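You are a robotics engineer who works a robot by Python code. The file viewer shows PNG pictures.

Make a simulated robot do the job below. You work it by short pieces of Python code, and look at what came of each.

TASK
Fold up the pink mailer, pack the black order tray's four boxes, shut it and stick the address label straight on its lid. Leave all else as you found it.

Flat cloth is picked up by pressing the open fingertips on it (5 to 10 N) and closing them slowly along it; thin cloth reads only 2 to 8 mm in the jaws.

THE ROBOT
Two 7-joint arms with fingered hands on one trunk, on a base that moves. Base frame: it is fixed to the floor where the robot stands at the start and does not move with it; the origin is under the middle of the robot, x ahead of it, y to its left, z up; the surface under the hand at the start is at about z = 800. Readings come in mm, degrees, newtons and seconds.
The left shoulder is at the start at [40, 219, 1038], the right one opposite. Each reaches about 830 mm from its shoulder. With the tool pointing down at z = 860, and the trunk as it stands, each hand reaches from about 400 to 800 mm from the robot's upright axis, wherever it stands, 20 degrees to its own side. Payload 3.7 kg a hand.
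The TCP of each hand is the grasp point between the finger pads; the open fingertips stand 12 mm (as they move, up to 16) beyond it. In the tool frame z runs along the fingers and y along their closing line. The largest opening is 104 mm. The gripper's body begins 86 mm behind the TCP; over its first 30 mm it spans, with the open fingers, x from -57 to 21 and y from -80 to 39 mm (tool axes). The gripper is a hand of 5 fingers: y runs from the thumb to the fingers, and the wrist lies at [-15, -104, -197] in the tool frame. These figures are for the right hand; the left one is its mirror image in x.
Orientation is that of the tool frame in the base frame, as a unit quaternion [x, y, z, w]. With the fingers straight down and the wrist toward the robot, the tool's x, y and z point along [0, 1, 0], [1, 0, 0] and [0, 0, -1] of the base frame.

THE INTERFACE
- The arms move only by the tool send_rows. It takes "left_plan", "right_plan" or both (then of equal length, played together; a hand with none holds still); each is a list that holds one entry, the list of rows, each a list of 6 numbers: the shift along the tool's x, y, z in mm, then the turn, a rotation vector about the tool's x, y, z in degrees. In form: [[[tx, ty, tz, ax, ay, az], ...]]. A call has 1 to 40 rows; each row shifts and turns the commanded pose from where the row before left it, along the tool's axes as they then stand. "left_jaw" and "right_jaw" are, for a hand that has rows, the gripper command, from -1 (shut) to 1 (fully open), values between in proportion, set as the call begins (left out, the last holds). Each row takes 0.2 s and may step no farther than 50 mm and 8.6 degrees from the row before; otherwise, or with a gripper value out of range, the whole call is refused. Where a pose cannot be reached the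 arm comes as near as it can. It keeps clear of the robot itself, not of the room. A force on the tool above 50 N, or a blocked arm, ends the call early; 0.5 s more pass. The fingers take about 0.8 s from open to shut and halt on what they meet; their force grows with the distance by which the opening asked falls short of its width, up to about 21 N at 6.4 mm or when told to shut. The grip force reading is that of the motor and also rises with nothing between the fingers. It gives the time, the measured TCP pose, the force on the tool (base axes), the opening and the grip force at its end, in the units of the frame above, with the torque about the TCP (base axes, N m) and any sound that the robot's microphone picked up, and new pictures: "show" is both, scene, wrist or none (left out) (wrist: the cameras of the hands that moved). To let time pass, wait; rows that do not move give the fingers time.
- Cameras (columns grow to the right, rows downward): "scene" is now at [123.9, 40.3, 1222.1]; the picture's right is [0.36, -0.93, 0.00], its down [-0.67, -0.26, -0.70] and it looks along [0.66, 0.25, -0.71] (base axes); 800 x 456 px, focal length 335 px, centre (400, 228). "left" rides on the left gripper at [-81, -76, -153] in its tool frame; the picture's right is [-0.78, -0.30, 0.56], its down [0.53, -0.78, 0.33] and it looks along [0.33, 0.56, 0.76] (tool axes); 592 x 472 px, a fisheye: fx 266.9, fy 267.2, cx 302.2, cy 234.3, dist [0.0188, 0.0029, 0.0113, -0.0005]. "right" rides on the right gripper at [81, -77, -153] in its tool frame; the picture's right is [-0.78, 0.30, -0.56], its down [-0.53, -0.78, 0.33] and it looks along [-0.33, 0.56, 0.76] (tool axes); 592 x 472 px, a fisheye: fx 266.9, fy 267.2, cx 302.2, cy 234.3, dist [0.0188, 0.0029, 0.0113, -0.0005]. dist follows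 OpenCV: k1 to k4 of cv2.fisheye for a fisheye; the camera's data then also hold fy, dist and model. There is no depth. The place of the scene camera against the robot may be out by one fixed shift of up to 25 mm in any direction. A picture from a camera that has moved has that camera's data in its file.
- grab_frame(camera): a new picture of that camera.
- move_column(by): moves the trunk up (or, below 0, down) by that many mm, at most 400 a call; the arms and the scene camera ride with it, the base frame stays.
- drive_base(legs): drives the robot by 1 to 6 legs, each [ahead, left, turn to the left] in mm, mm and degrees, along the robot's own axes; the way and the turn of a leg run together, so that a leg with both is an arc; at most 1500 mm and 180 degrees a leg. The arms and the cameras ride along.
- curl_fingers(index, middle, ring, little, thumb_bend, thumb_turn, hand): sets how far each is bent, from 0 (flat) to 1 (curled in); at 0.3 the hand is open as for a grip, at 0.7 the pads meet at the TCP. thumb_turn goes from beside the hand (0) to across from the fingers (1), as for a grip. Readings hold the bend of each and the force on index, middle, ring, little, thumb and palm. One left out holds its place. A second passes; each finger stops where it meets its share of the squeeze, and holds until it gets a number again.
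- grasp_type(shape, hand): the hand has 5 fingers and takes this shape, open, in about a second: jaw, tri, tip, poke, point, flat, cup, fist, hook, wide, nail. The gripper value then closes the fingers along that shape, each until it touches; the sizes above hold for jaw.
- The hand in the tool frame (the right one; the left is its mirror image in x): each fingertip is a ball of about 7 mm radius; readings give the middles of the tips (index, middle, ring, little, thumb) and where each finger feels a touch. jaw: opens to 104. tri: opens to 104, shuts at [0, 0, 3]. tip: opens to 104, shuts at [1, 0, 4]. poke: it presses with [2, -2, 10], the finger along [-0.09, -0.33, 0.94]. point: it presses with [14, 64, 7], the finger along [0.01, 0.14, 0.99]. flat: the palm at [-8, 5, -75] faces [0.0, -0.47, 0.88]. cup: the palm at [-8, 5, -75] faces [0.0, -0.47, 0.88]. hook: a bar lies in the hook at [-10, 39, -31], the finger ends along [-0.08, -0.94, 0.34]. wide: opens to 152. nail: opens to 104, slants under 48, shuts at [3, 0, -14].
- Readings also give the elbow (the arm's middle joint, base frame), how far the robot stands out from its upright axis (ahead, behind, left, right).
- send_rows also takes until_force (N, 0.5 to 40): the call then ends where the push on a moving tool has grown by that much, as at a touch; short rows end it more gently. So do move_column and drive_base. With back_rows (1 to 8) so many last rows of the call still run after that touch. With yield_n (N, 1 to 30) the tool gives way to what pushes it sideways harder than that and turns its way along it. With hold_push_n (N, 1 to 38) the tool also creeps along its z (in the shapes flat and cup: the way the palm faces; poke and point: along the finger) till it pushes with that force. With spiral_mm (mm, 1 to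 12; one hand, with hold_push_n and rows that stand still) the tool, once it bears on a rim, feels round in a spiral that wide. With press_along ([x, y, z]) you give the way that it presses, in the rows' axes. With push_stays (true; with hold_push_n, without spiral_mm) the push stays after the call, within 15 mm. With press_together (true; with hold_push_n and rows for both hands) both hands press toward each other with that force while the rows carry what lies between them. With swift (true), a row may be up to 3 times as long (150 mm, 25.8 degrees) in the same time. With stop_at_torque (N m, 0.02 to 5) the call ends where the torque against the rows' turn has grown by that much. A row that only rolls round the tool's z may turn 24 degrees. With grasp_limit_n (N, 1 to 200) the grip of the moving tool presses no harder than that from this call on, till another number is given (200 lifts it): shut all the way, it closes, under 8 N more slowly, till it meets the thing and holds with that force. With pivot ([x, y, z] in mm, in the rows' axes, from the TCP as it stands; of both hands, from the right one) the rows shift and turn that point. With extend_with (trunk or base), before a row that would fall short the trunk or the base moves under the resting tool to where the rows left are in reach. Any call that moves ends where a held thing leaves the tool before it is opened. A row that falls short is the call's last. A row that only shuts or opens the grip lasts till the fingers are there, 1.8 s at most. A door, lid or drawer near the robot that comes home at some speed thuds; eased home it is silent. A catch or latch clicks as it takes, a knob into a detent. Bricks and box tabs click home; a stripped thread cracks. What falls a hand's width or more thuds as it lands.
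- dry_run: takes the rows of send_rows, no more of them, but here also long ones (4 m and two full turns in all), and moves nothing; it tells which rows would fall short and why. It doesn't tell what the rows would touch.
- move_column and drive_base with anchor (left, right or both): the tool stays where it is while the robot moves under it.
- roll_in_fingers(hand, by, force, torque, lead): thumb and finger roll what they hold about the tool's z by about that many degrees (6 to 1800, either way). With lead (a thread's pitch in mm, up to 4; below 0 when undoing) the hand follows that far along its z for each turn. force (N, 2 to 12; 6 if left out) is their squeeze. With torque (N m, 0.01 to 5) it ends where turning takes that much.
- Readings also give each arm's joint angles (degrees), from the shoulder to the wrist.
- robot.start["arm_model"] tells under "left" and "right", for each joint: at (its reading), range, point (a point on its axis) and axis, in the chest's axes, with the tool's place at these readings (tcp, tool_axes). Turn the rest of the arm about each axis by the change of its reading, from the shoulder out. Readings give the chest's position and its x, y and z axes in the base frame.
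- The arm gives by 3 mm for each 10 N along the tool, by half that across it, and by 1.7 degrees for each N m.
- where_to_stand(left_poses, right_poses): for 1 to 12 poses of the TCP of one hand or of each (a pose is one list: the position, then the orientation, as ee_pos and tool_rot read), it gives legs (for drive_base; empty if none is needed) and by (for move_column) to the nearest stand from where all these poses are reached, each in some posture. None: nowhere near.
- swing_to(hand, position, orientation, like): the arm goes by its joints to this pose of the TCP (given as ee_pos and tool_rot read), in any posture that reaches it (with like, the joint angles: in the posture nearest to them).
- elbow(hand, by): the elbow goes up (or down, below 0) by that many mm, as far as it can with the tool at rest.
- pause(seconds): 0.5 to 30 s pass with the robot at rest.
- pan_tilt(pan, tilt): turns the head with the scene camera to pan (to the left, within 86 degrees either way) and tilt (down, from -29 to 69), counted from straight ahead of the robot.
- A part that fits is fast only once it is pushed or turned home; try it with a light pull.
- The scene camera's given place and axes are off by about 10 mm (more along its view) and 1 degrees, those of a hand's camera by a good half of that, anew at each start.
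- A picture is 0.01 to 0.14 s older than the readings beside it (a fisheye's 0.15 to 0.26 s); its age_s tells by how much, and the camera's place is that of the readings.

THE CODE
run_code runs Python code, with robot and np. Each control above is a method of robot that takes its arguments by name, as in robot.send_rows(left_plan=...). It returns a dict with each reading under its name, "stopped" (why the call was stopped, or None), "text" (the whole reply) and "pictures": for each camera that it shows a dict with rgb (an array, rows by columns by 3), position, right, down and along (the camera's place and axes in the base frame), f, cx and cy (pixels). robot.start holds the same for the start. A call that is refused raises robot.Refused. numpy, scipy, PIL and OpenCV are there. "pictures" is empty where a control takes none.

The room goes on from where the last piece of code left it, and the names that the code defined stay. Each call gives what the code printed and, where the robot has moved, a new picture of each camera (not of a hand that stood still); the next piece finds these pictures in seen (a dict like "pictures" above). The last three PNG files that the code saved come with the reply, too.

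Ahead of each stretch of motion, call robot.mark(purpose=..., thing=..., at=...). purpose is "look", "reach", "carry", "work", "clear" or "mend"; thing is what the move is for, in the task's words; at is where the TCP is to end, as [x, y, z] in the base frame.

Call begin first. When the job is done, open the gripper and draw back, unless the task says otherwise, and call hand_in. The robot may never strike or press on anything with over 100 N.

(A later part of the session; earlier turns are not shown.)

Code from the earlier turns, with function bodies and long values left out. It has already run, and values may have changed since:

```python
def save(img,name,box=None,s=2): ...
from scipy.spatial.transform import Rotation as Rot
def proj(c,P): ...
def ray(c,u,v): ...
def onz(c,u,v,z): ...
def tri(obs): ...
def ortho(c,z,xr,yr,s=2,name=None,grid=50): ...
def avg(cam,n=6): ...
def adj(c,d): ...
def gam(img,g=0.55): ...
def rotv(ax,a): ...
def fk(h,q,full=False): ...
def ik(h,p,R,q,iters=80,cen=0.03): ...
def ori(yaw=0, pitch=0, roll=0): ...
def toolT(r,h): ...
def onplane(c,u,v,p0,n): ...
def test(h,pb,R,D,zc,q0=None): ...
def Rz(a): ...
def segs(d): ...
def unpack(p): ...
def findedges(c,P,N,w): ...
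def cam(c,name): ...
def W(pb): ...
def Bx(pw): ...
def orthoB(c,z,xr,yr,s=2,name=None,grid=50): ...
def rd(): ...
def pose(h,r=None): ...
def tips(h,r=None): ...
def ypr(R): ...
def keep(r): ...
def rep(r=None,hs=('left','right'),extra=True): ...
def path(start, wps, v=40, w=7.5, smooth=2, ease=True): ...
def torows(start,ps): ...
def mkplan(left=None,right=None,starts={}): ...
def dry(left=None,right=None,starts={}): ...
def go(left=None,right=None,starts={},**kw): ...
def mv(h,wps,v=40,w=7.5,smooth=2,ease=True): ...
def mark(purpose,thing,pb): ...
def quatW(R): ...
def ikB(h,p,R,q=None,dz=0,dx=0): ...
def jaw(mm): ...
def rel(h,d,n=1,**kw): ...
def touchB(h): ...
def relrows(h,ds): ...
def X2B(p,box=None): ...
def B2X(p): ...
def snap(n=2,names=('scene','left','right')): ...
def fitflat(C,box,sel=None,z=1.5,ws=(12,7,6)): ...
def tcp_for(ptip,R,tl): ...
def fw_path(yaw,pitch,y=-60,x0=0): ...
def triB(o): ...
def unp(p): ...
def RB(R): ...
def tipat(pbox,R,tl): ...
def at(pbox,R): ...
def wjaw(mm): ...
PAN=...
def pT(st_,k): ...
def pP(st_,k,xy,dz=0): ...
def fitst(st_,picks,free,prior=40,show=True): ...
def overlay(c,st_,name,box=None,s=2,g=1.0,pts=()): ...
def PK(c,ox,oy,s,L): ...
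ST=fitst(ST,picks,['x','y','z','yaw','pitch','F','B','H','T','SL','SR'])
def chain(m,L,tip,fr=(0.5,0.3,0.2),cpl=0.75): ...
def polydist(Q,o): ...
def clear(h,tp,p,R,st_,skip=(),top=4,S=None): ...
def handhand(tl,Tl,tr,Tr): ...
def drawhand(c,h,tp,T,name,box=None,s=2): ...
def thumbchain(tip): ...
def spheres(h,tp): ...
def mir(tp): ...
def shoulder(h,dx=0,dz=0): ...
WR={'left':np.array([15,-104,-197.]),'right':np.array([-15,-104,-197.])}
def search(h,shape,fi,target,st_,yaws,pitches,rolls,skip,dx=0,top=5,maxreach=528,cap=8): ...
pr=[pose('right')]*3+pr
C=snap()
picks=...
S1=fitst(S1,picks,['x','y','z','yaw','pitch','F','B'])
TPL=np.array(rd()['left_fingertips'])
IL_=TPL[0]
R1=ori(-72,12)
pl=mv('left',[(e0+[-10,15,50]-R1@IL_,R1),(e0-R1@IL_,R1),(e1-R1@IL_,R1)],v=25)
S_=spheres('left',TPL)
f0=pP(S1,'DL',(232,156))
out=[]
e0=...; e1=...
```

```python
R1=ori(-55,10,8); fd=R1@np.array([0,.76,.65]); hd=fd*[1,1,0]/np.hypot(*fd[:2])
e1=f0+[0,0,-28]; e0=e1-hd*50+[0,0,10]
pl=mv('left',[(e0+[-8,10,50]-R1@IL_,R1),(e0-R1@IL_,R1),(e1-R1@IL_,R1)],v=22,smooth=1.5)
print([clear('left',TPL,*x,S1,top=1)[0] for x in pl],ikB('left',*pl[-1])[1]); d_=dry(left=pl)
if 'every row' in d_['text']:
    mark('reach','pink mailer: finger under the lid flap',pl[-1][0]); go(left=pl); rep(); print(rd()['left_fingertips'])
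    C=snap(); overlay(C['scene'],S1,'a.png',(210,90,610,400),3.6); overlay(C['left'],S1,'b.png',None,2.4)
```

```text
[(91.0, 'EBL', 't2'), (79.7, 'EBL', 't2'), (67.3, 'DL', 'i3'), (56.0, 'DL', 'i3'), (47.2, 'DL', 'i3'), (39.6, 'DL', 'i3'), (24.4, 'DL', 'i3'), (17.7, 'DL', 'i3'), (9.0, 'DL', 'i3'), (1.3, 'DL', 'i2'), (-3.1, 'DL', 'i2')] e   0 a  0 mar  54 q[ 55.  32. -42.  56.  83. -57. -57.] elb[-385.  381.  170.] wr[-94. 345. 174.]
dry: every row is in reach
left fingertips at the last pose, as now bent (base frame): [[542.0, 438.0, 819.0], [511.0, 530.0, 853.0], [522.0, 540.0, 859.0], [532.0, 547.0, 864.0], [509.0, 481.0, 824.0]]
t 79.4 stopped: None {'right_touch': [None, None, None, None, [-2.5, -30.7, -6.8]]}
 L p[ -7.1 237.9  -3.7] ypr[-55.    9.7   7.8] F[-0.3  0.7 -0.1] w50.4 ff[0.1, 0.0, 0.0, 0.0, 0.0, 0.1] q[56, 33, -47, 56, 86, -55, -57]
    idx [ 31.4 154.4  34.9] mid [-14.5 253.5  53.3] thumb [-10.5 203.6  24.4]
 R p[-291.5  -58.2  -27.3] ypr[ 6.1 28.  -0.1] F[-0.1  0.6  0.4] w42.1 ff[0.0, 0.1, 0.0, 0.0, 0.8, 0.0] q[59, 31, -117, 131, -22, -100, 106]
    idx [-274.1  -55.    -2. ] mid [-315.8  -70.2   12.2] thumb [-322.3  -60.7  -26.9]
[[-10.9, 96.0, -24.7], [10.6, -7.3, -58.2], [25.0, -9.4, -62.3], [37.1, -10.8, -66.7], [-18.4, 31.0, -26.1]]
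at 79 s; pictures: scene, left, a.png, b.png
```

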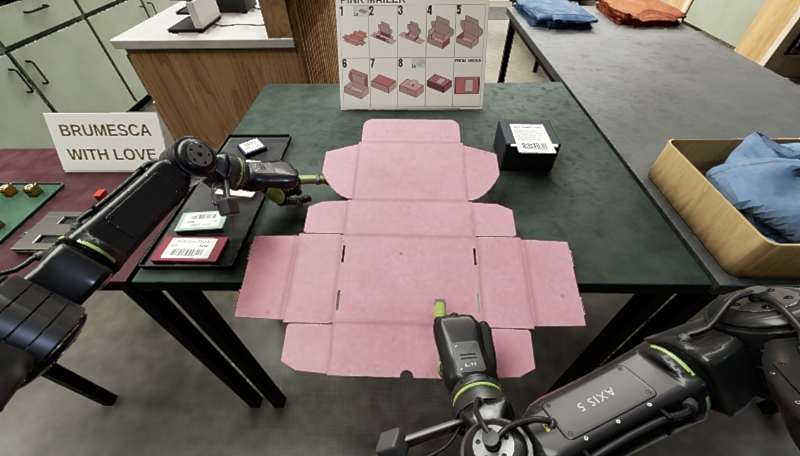

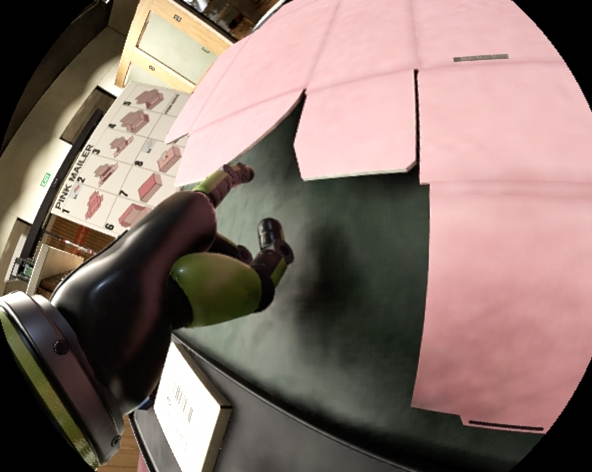

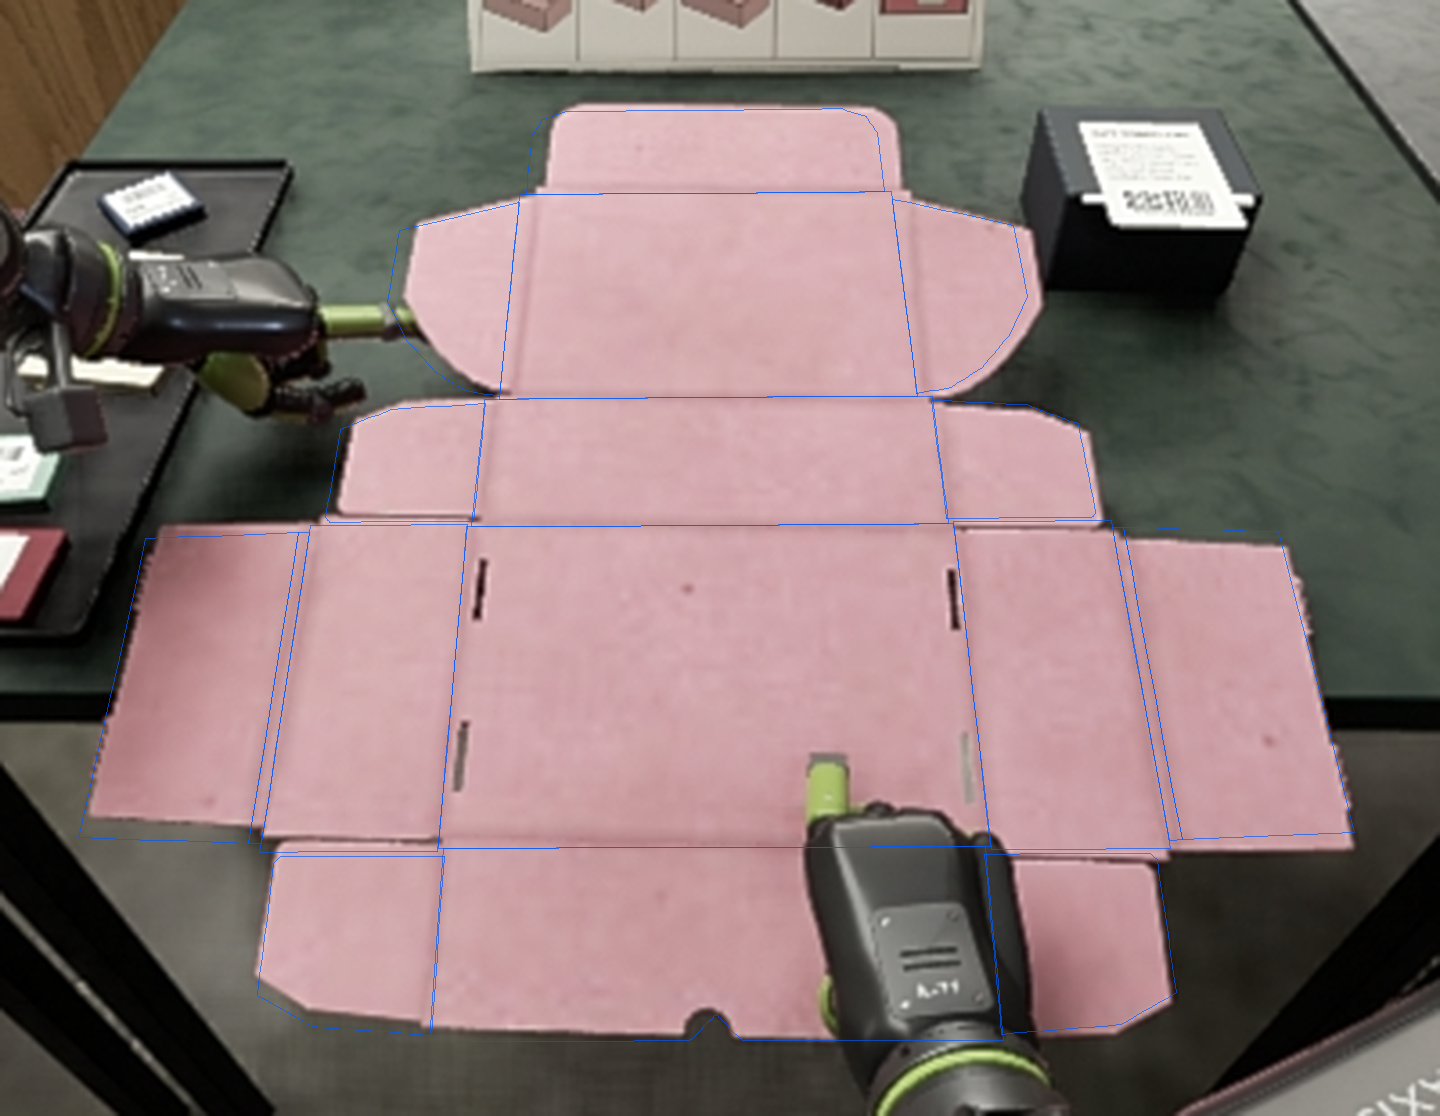

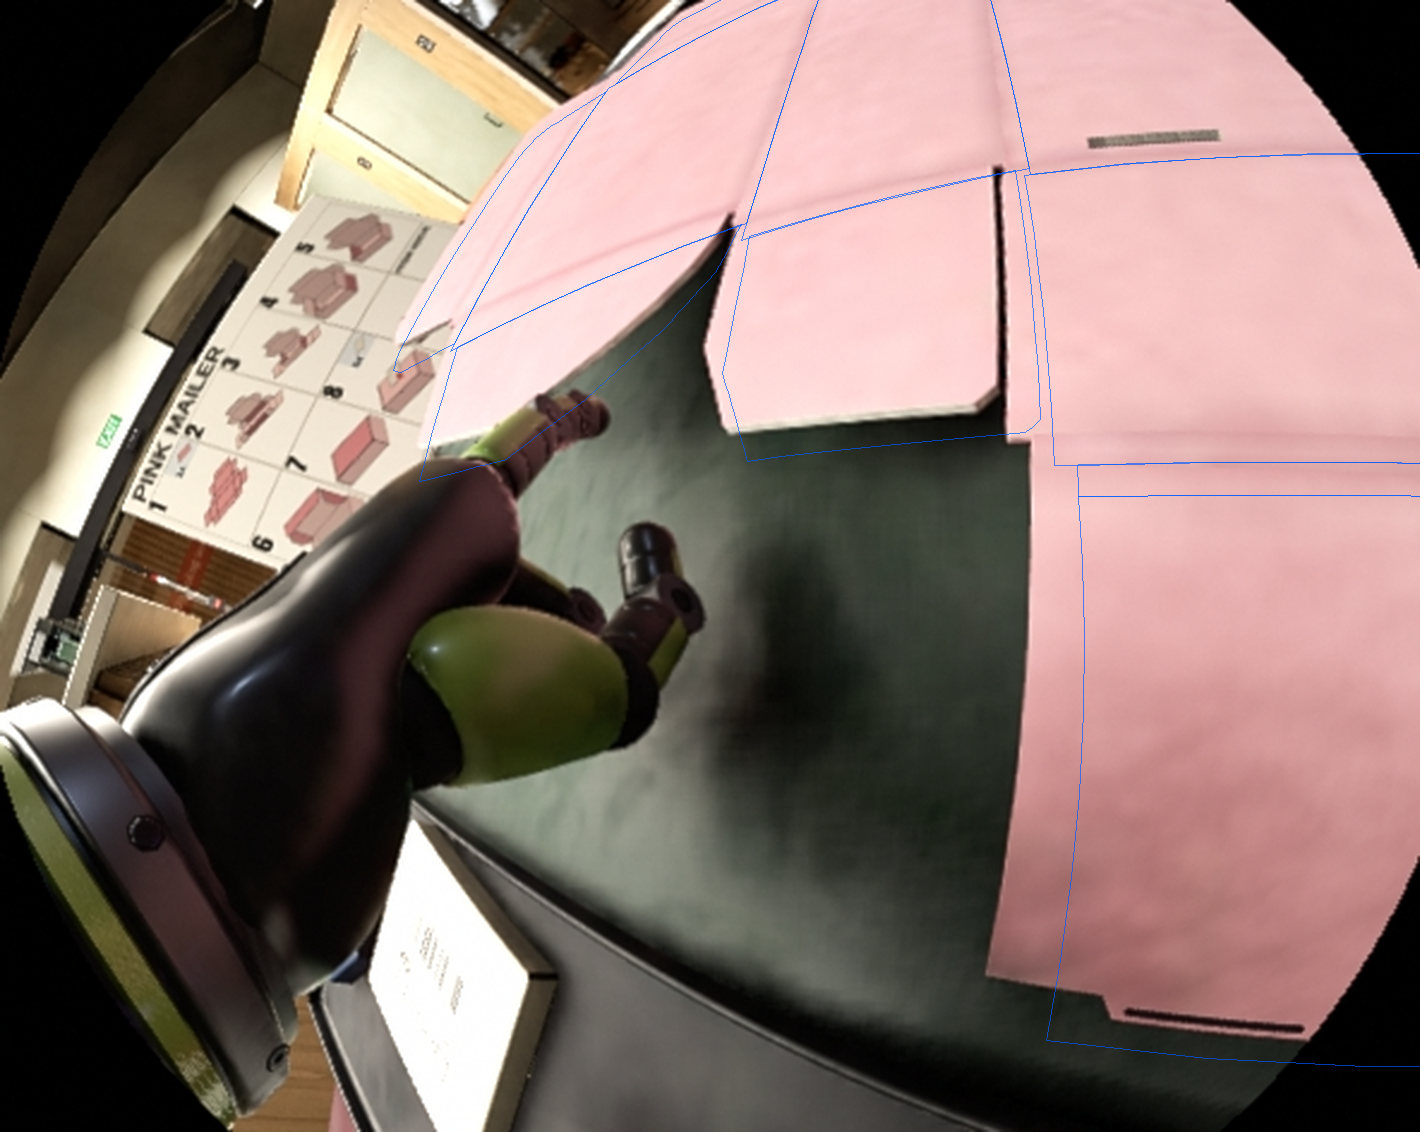

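```python
picks=PK(C['scene'],210,90,3.6,[('T',(387.3,0),(726,105)),('H',(313.3,-113),(909,190)),('H',(313.3,113),(541,187)),('DL',(284.5,182.8),(415,224)),('DR',(284.5,-182.8),(1032,231)),('H',(159.3,-113),(929,400)),('H',(159.3,113),(510,394)),
 ('base',(58,117.5),(483,560)),('base',(26,117.5),(477,619)),('base',(58,-117.5),(950,569)),('base',(26,-117.5),(956,629)),('F',(-158.8,11),(684,1035)),('F',(-158.8,-11),(733,1037)),('EFL',(-140.5,196.5),(255,975)),('EFR',(-140.5,-196.5),(1173,1004))])
picks+=PK(C['left'],0,0,2.4,[('IL',(74.5,286.4),(987,973)),('base',(58,117.5),(1089,143)),('base',(26,117.5),(1219,135)),('EBL',(140.5,196.5),(729,428)),('H',(159.3,113),(733,213)),('DL',(284.5,182.8),(419,443)),('SL',(81.3,203.3),(1006,439))])
S1=fitst(S1,picks,['x','y','z','yaw','pitch','F','B']); BOX=np.array([S1['x'],S1['y'],S1['yaw']])
TPL=np.array(rd()['left_fingertips']); IL_=TPL[0]; S_=spheres('left',TPL)
print(clear('left',TPL,*pose('left'),S1))
for y,pt,ro in[(-55,20,8),(-55,24,0),(-55,22,20),(-60,20,15)]:
  for xy,dz in[((238,150),-20),((238,150),-17),((238,143),-19)]:
    R=ori(y,pt,ro); t=pP(S1,'DL',xy)+[0,0,dz]; print((y,pt,ro),xy,t,clear('left',TPL,t-R@IL_,R,S1,top=3,S=S_),ikB('left',t-R@IL_,R)[1][:20])
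```

```text
{'x': -191.0, 'y': -7.5, 'z': 7.4, 'yaw': -1.1, 'pitch': 16.5, 'F': -6.0, 'B': -2.6} res [1.  1.8 0.5 2.3 2.1 1.8 2.  1.5 1.3 2.4 2.1 1.1 1.9 2.  1.4 3.3 1.8 1.7 2.4 2.3 4.1 0.9]
[(3.7, 'DL', 'i2'), (8.3, 'table', 't2'), (40.2, 'EBL', 't3'), (49.3, 'tray', 'r2')]
(-55, 20, 8) (238, 150) [ 42.3 138.1  46.5] [(-7.3, 'DL', 'i2'), (4.4, 'table', 't2'), (33.7, 'H', 'i3')] e   0 a  0 mar  47 q
(-55, 20, 8) (238, 150) [ 42.3 138.1  49.5] [(-8.4, 'DL', 'i2'), (7.4, 'table', 't2'), (32.4, 'H', 'i3')] e   0 a  0 mar  47 q
(-55, 20, 8) (238, 143) [ 42.1 131.1  47.5] [(-8.3, 'DL', 'i2'), (5.4, 'table', 't2'), (27.0, 'H', 'i3')] e   0 a  0 mar  48 q
(-55, 24, 0) (238, 150) [ 42.3 138.1  46.5] [(-5.2, 'DL', 'i2'), (-0.8, 'table', 't2'), (26.6, 'trayboxes', 'ring')] e   0 a  0 mar  37 q
(-55, 24, 0) (238, 150) [ 42.3 138.1  49.5] [(-8.1, 'DL', 'i2'), (2.2, 'table', 't2'), (29.4, 'trayboxes', 'ring')] e   0 a  0 mar  38 q
(-55, 24, 0) (238, 143) [ 42.1 131.1  47.5] [(-7.3, 'DL', 'i1'), (0.2, 'table', 't2'), (27.0, 'H', 'i3')] e   0 a  0 mar  38 q
(-55, 22, 20) (238, 150) [ 42.3 138.1  46.5] [(-6.4, 'DL', 'i2'), (1.8, 'table', 't2'), (33.7, 'H', 'i3')] e   0 a  0 mar  50 q
(-55, 22, 20) (238, 150) [ 42.3 138.1  49.5] [(-9.3, 'DL', 'i2'), (4.8, 'table', 't2'), (32.4, 'H', 'i3')] e   0 a  0 mar  51 q
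(-55, 22, 20) (238, 143) [ 42.1 131.1  47.5] [(-7.3, 'DL', 'i2'), (2.8, 'table', 't2'), (27.0, 'H', 'i3')] e   0 a  0 mar  50 q
(-60, 20, 15) (238, 150) [ 42.3 138.1  46.5] [(-6.9, 'DL', 'i2'), (4.3, 'table', 't2'), (33.7, 'H', 'i3')] e   0 a  0 mar  42 q
(-60, 20, 15) (238, 150) [ 42.3 138.1  49.5] [(-8.7, 'DL', 'i2'), (7.3, 'table', 't2'), (32.4, 'H', 'i3')] e   0 a  0 mar  42 q
(-60, 20, 15) (238, 143) [ 42.1 131.1  47.5] [(-7.9, 'DL', 'i2'), (5.3, 'table', 't2'), (27.0, 'H', 'i3')] e   0 a  0 mar  43 q
at 79 s; pictures: none, as the robot has not moved
```

```python
R1=ori(-55,15,8); t=pP(S1,'DL',(238,152))+[0,0,-27]; print(clear('left',TPL,t-R1@IL_,R1,S1,top=3,S=S_))
pl=mv('left',[(t-R1@IL_,R1)],v=5,w=2.5)
RH=ori(5,-3)
p0,R0=pose('right')
pr=[(p0,R0)]*3+path((p0,R0),[(p0+[0,0,14],R0)],v=5)
pr+=path(pr[-1],[(p0+[12,4,65],ori(5,18)),(np.array([-214,-22,62.]),RH)],v=25)
dry(pl,pr); mark('reach','pink mailer: hold the base down',pr[-1][0])
go(pl,pr); keep(robot.grasp_type(shape='jaw',hand='right')); rep()
C=snap(); overlay(C['scene'],S1,'a.png',(210,90,610,400),3.6)
```

```text
[(-4.0, 'DL', 'i1'), (4.8, 'table', 't2'), (38.1, 'EBL', 't1')]
dry: every row is in reach
left fingertips at the last pose, as now bent (base frame): [[553.0, 411.0, 840.0], [521.0, 516.0, 848.0], [532.0, 526.0, 853.0], [541.0, 533.0, 859.0], [520.0, 465.0, 823.0]]
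right fingertips at the last pose, as now bent (base frame): [[306.0, 284.0, 876.0], [276.0, 276.0, 911.0], [272.0, 260.0, 920.0], [270.0, 248.0, 926.0], [251.0, 287.0, 880.0]]
t 83.6 stopped: None {'left_touch': [[-12.9, 103.6, -39.4], None, None, None, None]}
 L p[  7.5 221.   -6.9] ypr[-54.8  15.2   8.1] F[-0.3 -0.7  0.1] w56.4 ff[0.5, 0.0, 0.0, 0.1, 0.1, 0.0] q[55, 30, -43, 52, 90, -52, -64]
    idx [ 42.7 136.3  48.8] mid [ -3.  241.   48.3] thumb [  2.1 189.   23.5]
 R p[-214.4  -21.8   63.5] ypr[ 5.1 -2.8  0.2] F[ 0.3  0.3 -0.2] w97.6 ff[0.0, 0.0, 0.0, 0.0, 0.1, 0.0] q[77, 27, -86, 117, 44, -89, 83]
    idx [-159.1  -13.    57.7] mid [-156.8  -28.4   56.4] thumb [-272.7  -25.7   64.3]
at 84 s; pictures: scene, right, left, a.png
```

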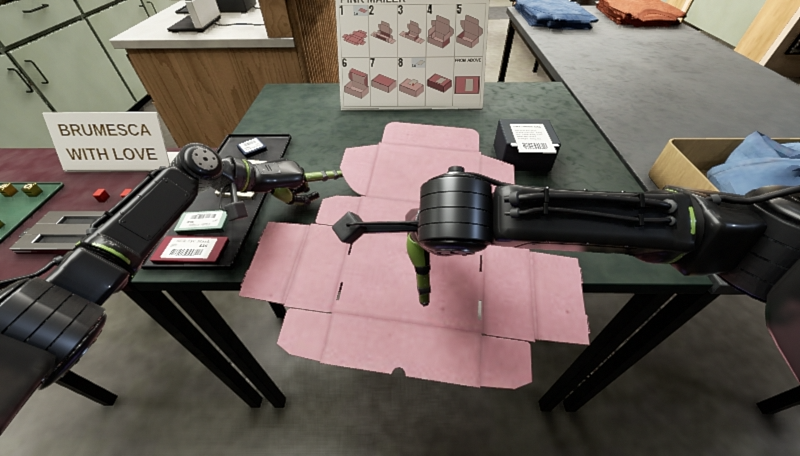

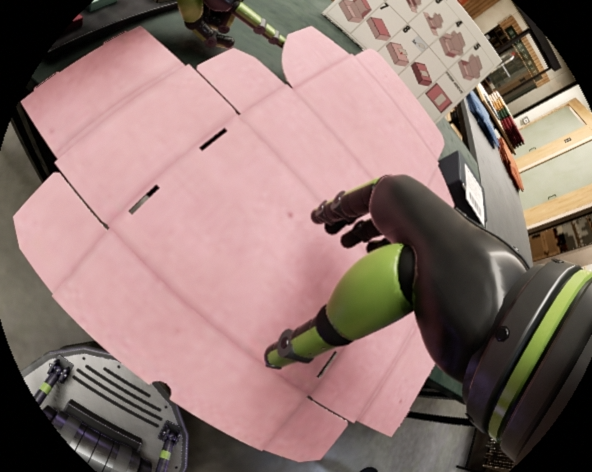

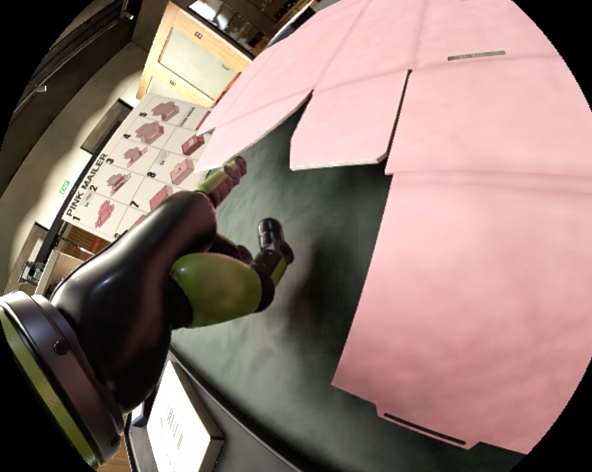

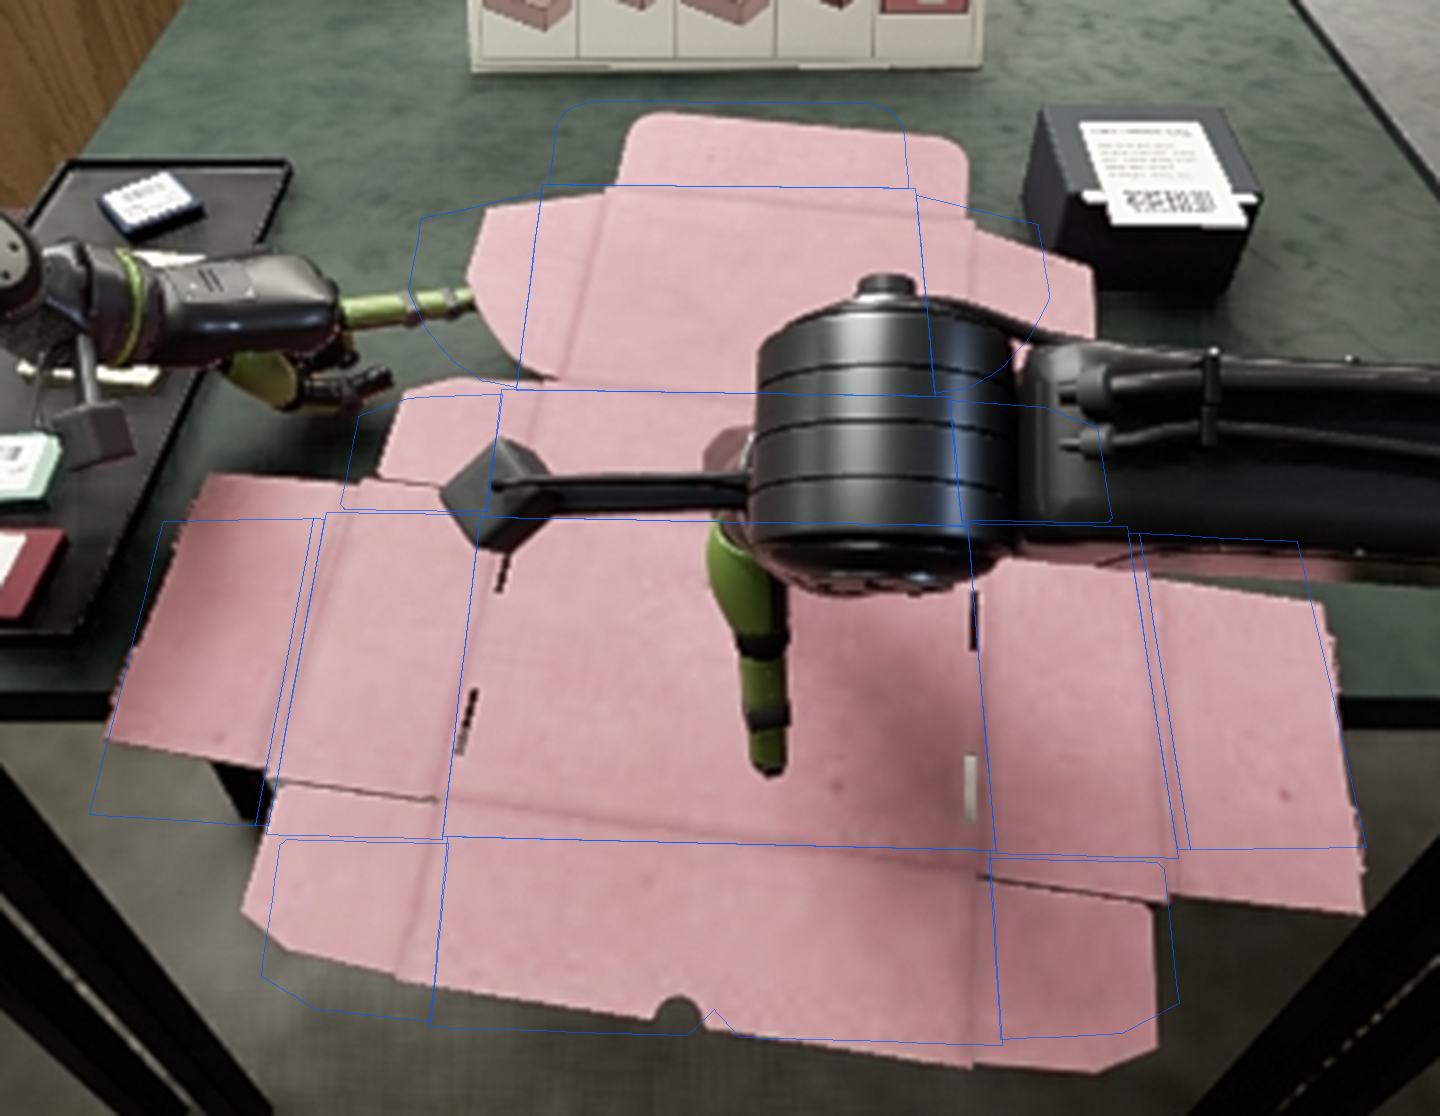

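```python
picks=PK(C['scene'],210,90,3.6,[('T',(387.3,0),(797,124)),('H',(313.3,-113),(976,221)),('H',(313.3,113),(606,188)),('DL',(284.5,182.8),(486,207)),('DR',(284.5,-182.8),(1094,268)),('H',(159.3,113),(556,379)),
 ('base',(26,117.5),(499,592)),('base',(58,-117.5),(974,592)),('base',(26,-117.5),(973,650)),('F',(-158.8,11),(653,1020)),('F',(-158.8,-11),(703,1027)),('EFL',(-140.5,196.5),(241,909)),('EFR',(-140.5,-196.5),(1159,1047)),('IL',(-74.5,286.4),(104,738)),('IR',(-74.5,-286.4),(1364,913))])
picks+=PK(C['left'],0,0,1,[('IL',(74.5,286.4),(331,384)),('base',(58,117.5),(448,58)),('base',(26,117.5),(505,53)),('EBL',(140.5,196.5),(290,169)),('H',(159.3,113),(312,90)),('DL',(284.5,182.8),(195,170))])
picks+=PK(C['right'],0,0,1,[('IL',(74.5,286.4),(142,26)),('base',(58,117.5),(226,129)),('base',(-58,117.5),(130,212)),('H',(159.3,113),(291,86)),('DL',(284.5,182.8),(311,26)),('EFL',(-140.5,196.5),(13,217))])
S1=fitst(S1,picks,['x','y','z','yaw','pitch','roll','F','B','H','DL']); BOX=np.array([S1['x'],S1['y'],S1['yaw']])
R_,t_=pT(S1,'DL'); print('tip in flap coords',(tips('left')[0]-t_)@R_, clear('left',TPL,*pose('left'),S1))
R_,t_=pT(S1,'base'); print((tips('right')-t_)@R_); print('table edge in box',B2X([-200,-20,0]))
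```

```text
{'x': -189.5, 'y': -11.6, 'z': 9.5, 'yaw': -7.6, 'pitch': 11.8, 'roll': 1.7, 'F': -10.3, 'B': 0.8, 'H': -2.7, 'DL': 1.4} res [1.4 0.3 1.2 1.1 0.7 1.5 0.8 1.7 1.6 0.8 1.5 1.1 1.3 2.1 3.8 4.6 3.1 0.8 2.8 2.1 6.  2.5 0.7 0.4 3.3 0.8 0.6]
tip in flap coords [214.4 177.  -10.3] [(5.0, 'table', 't2'), (9.4, 'DL', 'i3'), (35.4, 'EBL', 't3'), (47.8, 'IL', 't1')]
[[ 39.5   3.9  41. ]
 [ 43.5 -11.2  39.2]
 [ 43.3 -27.4  41.7]
 [ 47.4 -44.   58.8]
 [-67.7 -22.9  70.8]]
table edge in box [-9.3 -9.7  0. ]
at 84 s; pictures: none, as the robot has not moved
```

```python
print(rd()['left_fingertips'],rd()['left_bend'])
rel('right',(-2,8,-22),2); rel('right',(0,0,-14),7,until_force=1.5); rep()
save(gam(robot.grab_frame(camera='left')['pictures']['left']['rgb'],0.8),'a.png',(150,60,400,260),5)
```

```text
[[-12.1, 101.6, -32.4], [10.6, -7.3, -58.2], [25.0, -9.4, -62.3], [37.1, -10.8, -66.7], [-18.4, 31.0, -26.1]] [0.0, 1.0, 1.0, 1.0, 1.0, 0.87]
t 87.3 stopped: None {}
 L p[  7.6 221.2  -6.8] ypr[-54.8  15.3   8. ] F[-1.4  0.8  0.4] w50.8 ff[0.0, 0.0, 0.1, 0.1, 0.0, 0.0] q[55, 30, -43, 52, 90, -52, -64]
    idx [ 42.4 139.4  41. ] mid [ -2.9 241.2  48.3] thumb [  2.2 189.2  23.6]
 R p[-214.5  -11.9   28.9] ypr[ 5.1 -2.8  0. ] F[-0.1  0.4 -0.1] w98.3 ff[0.0, 0.0, 0.1, 0.0, 0.1, 0.0] q[74, 25, -90, 114, 40, -87, 85]
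    idx [-157.2   -0.7   22.7] mid [-154.6  -17.5   22. ] thumb [-274.4  -17.2   31.4]
at 87 s; pictures: scene, right, left, a.png
```

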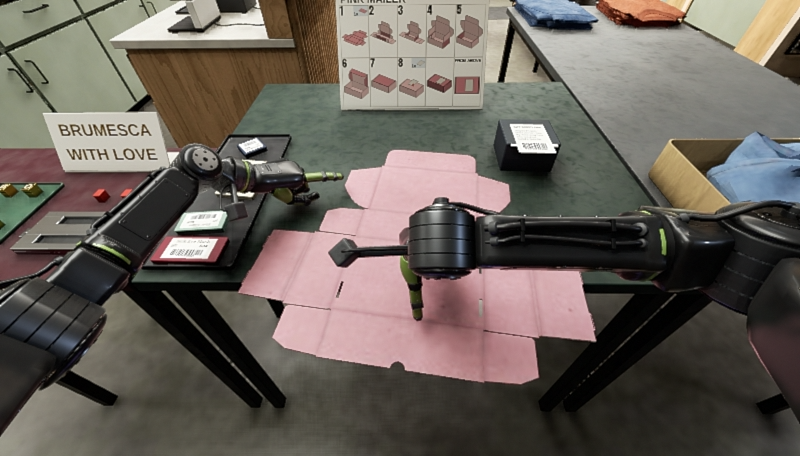

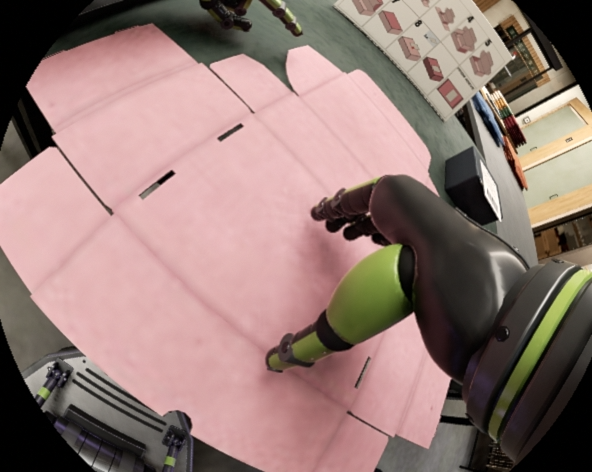

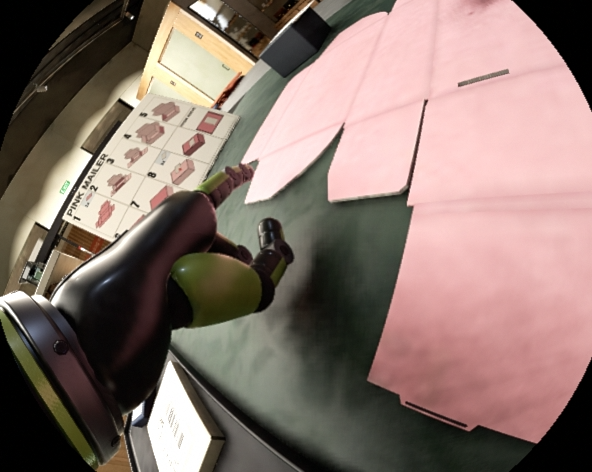

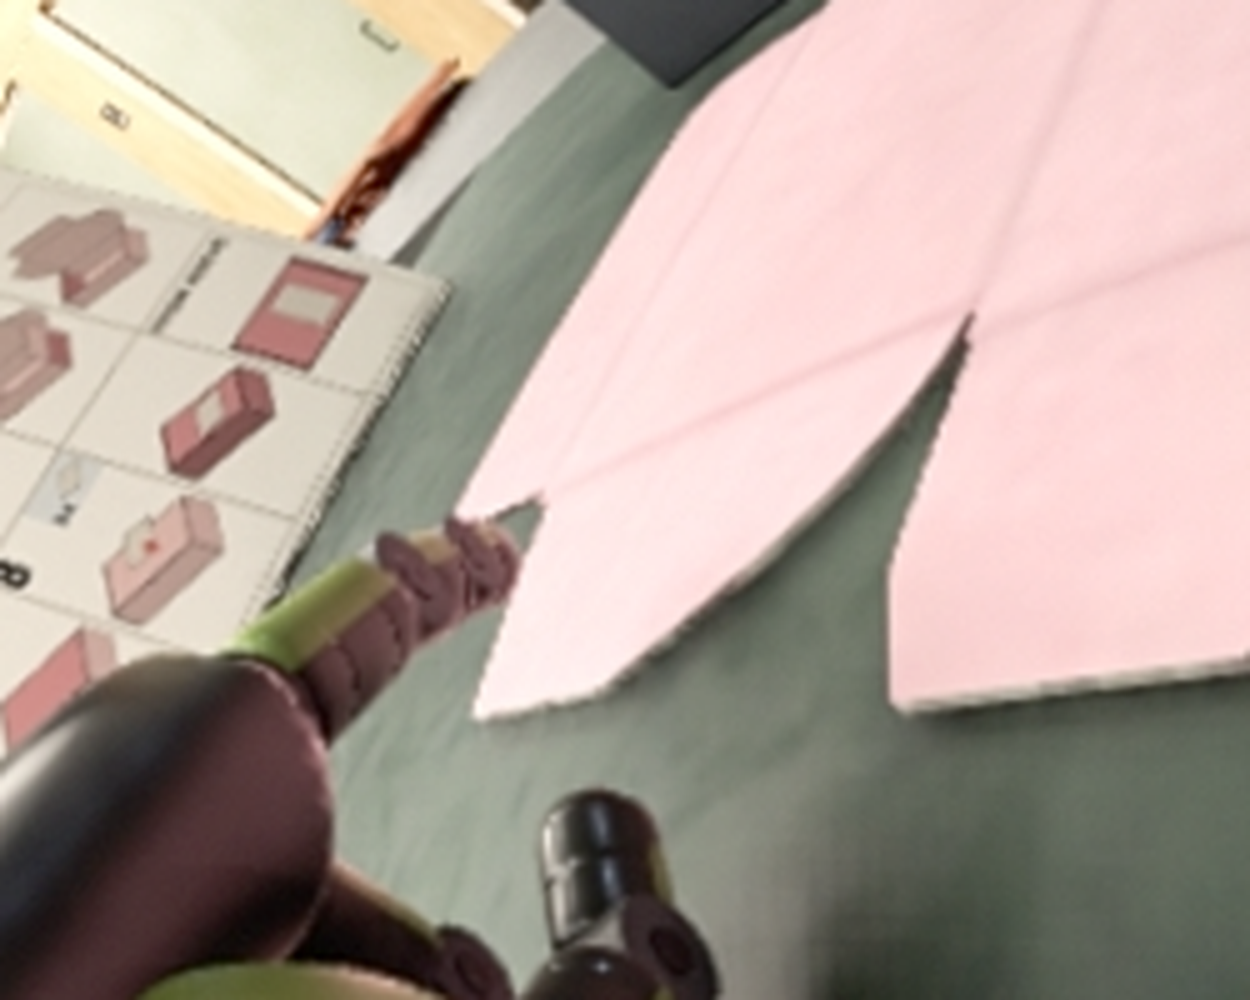

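```python
C=snap(); BOX=fitflat(C,[-190,-12,-9],sel=lambda P:P[:,0]>-70,ws=(16,10,6))
S0=dict(ST,x=BOX[0],y=BOX[1],z=2.,yaw=BOX[2],pitch=0,roll=0,**{k:0. for k in PAN if k!='base'})
def rock(T,a):
    Ry=rotv(np.array([0,-1.,0]),np.radians(a)); e=np.array([-200,0,0.5]); return e+Ry@(T[0]-e),Ry@T[1]
def rockst(s,a):
    R_,t_=pT(s,'base'); p_,R_=rock((t_,R_),a); e=Rot.from_matrix(R_).as_euler('ZYX',degrees=True); return dict(s,x=p_[0],y=p_[1],z=p_[2],yaw=e[0],pitch=-e[1],roll=e[2],B=-2.7,H=-1.1,F=-1)
S1=rockst(S0,20); TPL=np.array(rd()['left_fingertips']); IL_=TPL[0]; S_=spheres('left',TPL)
f0=pP(S1,'DL',(245,140)); print(f0,pP(S1,'DL',(245,183)))
for y,pt,ro in[(-60,22,10),(-65,20,20),(-55,22,10),(-70,18,25)]:
    R=ori(y,pt,ro); fd=R@np.array([0,.85,.53]); hd=fd*[1,1,0]/np.hypot(*fd[:2]); e1=f0+[0,0,-19]; e0=e1-hd*68
    print((y,pt,ro),fd,e0,[ (clear('left',TPL,t-R@IL_,R,S1,top=2,S=S_),ikB('left',t-R@IL_,R)[1][:20]) for t in(e0,e1)])
overlay(C['scene'],S0,'a.png',(210,90,610,400),3.6)
```

```text
fit [-185.9  -13.7   -7.6] {'scene': 39, 'left': 10, 'right': 33} med 0.38
[61.4 92.6 87.2] [ 66.7 135.2  89.2]
(-60, 22, 10) [ 0.5 -0.8 -0.2] [ 25.6 150.4  68.2] [([(15.8, 'DL', 'i3'), (22.5, 'table', 't2')], 'e   0 a  0 mar  46 q'), ([(-8.1, 'DL', 'i1'), (22.5, 'table', 't2')], 'e   0 a  0 mar  32 q')]
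(-65, 20, 20) [ 0.5 -0.9 -0.2] [ 28.2 152.   68.2] [([(16.7, 'DL', 'i3'), (25.8, 'table', 't2')], 'e   0 a  0 mar  44 q'), ([(-7.4, 'DL', 'i1'), (23.6, 'H', 'i3')], 'e   0 a  0 mar  31 q')]
(-55, 22, 10) [ 0.6 -0.8 -0.2] [ 20.7 147.1  68.2] [([(13.9, 'DL', 'i3'), (22.5, 'table', 't2')], 'e   0 a  0 mar  54 q'), ([(-7.3, 'DL', 'i1'), (22.5, 'table', 't2')], 'e   0 a  0 mar  44 q')]
(-70, 18, 25) [ 0.4 -0.9 -0.2] [ 31.6 153.7  68.2] [([(17.6, 'DL', 'i3'), (29.1, 'table', 't2')], 'e   0 a  0 mar  37 q'), ([(-7.0, 'DL', 'i1'), (23.6, 'H', 'i3')], 'e   0 a  0 mar  23 q')]
at 87 s; pictures: a.png
```

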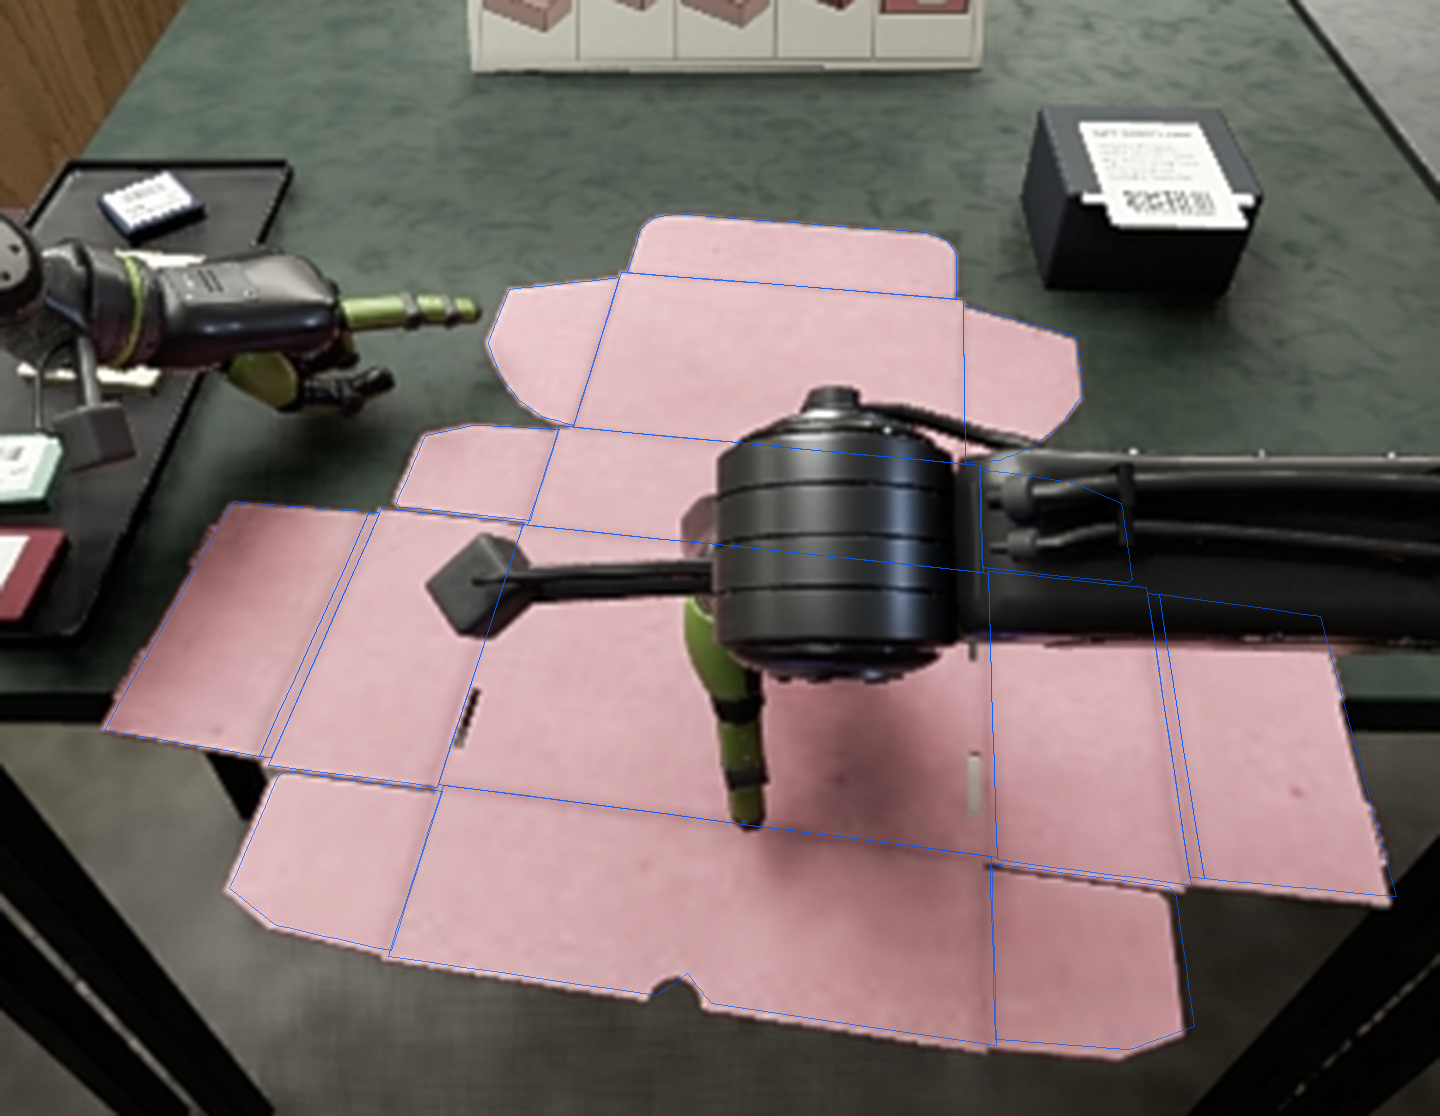

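```python
R1=ori(-62,23,12); fd=R1@np.array([0,.85,.53]); hd=fd*[1,1,0]/np.hypot(*fd[:2]); e1=f0+[0,0,-24]; e0=e1-hd*78
pl=mv('left',[(pose('left')[0]+[-15,28,14],ori(-57,17,9)),(e0-R1@IL_,R1)],v=15,w=4)
RH=ori(0,0.9); pr=mv('right',[(np.array([-202,-20,24.]),RH),(np.array([-202,-20,16.]),RH)],v=6,w=2)
print([clear('left',TPL,*x,S0,top=1)[0] for x in pl]); dry(pl,pr)
mark('mend','pink mailer: clamp the base over the table edge and rock the lid up',(-206,-20,12))
go(pl,pr,right_jaw=jaw(88))
keep(robot.send_rows(right_plan=[[[0]*6]*4],hold_push_n=7)); rep()
T0=pose('right'); pr=[rock(T0,a) for a in(1,3,6,9,12,15,18,20)]
go(right=pr,hold_push_n=7,push_stays=True); rep()
C=snap(); overlay(C['scene'],S1,'a.png',(210,70,610,400),3.4); overlay(C['left'],S1,'b.png',None,2.4)
```

```text
[(7.8, 'table', 't2'), (13.2, 'table', 't2'), (17.6, 'table', 't2'), (17.8, 'table', 't2'), (16.7, 'table', 't2'), (16.1, 'table', 't2')]
dry: every row is in reach
left fingertips at the last pose, as now bent (base frame): [[535.0, 433.0, 862.0], [520.0, 543.0, 857.0], [532.0, 552.0, 863.0], [541.0, 558.0, 870.0], [514.0, 490.0, 837.0]]
right fingertips at the last pose, as now bent (base frame): [[347.0, 281.0, 813.0], [345.0, 264.0, 812.0], [343.0, 247.0, 816.0], [338.0, 233.0, 835.0], [229.0, 291.0, 813.0]]
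t 90.3 stopped: None {'left_mean force': [0.02, 0.05, 0.02], 'right_mean force': [-0.52, -0.09, 5.72], 'right_touch': [None, [-8.6, 52.3, 11.7], None, None, [2.9, -58.3, 8.8]]}
 L p[  4.5 241.7   6.4] ypr[-62.   22.6  12.2] F[ 0.4 -0.6 -0.8] w50.8 ff[0.0, 0.0, 0.0, 0.0, 0.1, 0.0] q[54, 30, -36, 45, 101, -59, -86]
    idx [ 20.4 159.8  63.1] mid [ -9.6 267.3  58.4] thumb [ -9.4 213.3  37.7]
 R p[-203.1  -20.3   14. ] ypr[ 0.   1.2 -0.2] F[-1.4 -1.   8.7] w86.0 ff[0.0, 5.2, 0.0, 0.0, 2.4, 0.0] q[71, 25, -91, 113, 32, -88, 90]
    idx [-152.7  -14.4   11. ] mid [-152.3  -31.3   10.1] thumb [-256.3  -20.2   10.9]
t 92.3 stopped: None {'right_touch': [None, [-9.9, 54.7, 11.9], None, None, [3.4, -56.6, 10.0]]}
 L p[  4.5 241.6   6.4] ypr[-62.   22.6  12.2] F[0.1 0.3 0.2] w50.8 ff[0.0, 0.0, 0.0, 0.0, 0.1, 0.0] q[54, 30, -36, 45, 101, -59, -86]
    idx [ 20.4 159.7  63.1] mid [ -9.5 267.2  58.4] thumb [ -9.4 213.2  37.7]
 R p[-208.7  -20.7   11.9] ypr[ 0.1 20.7  0.3] F[-2.6 -1.6  9.1] w87.6 ff[0.0, 3.7, 0.0, 0.0, 4.5, 0.0] q[67, 24, -100, 120, 4, -95, 100]
    idx [-160.2  -14.8   26. ] mid [-158.1  -30.9   26.6] thumb [-255.8  -20.5   -9.9]
at 92 s; pictures: scene, right, left, a.png, b.png
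```

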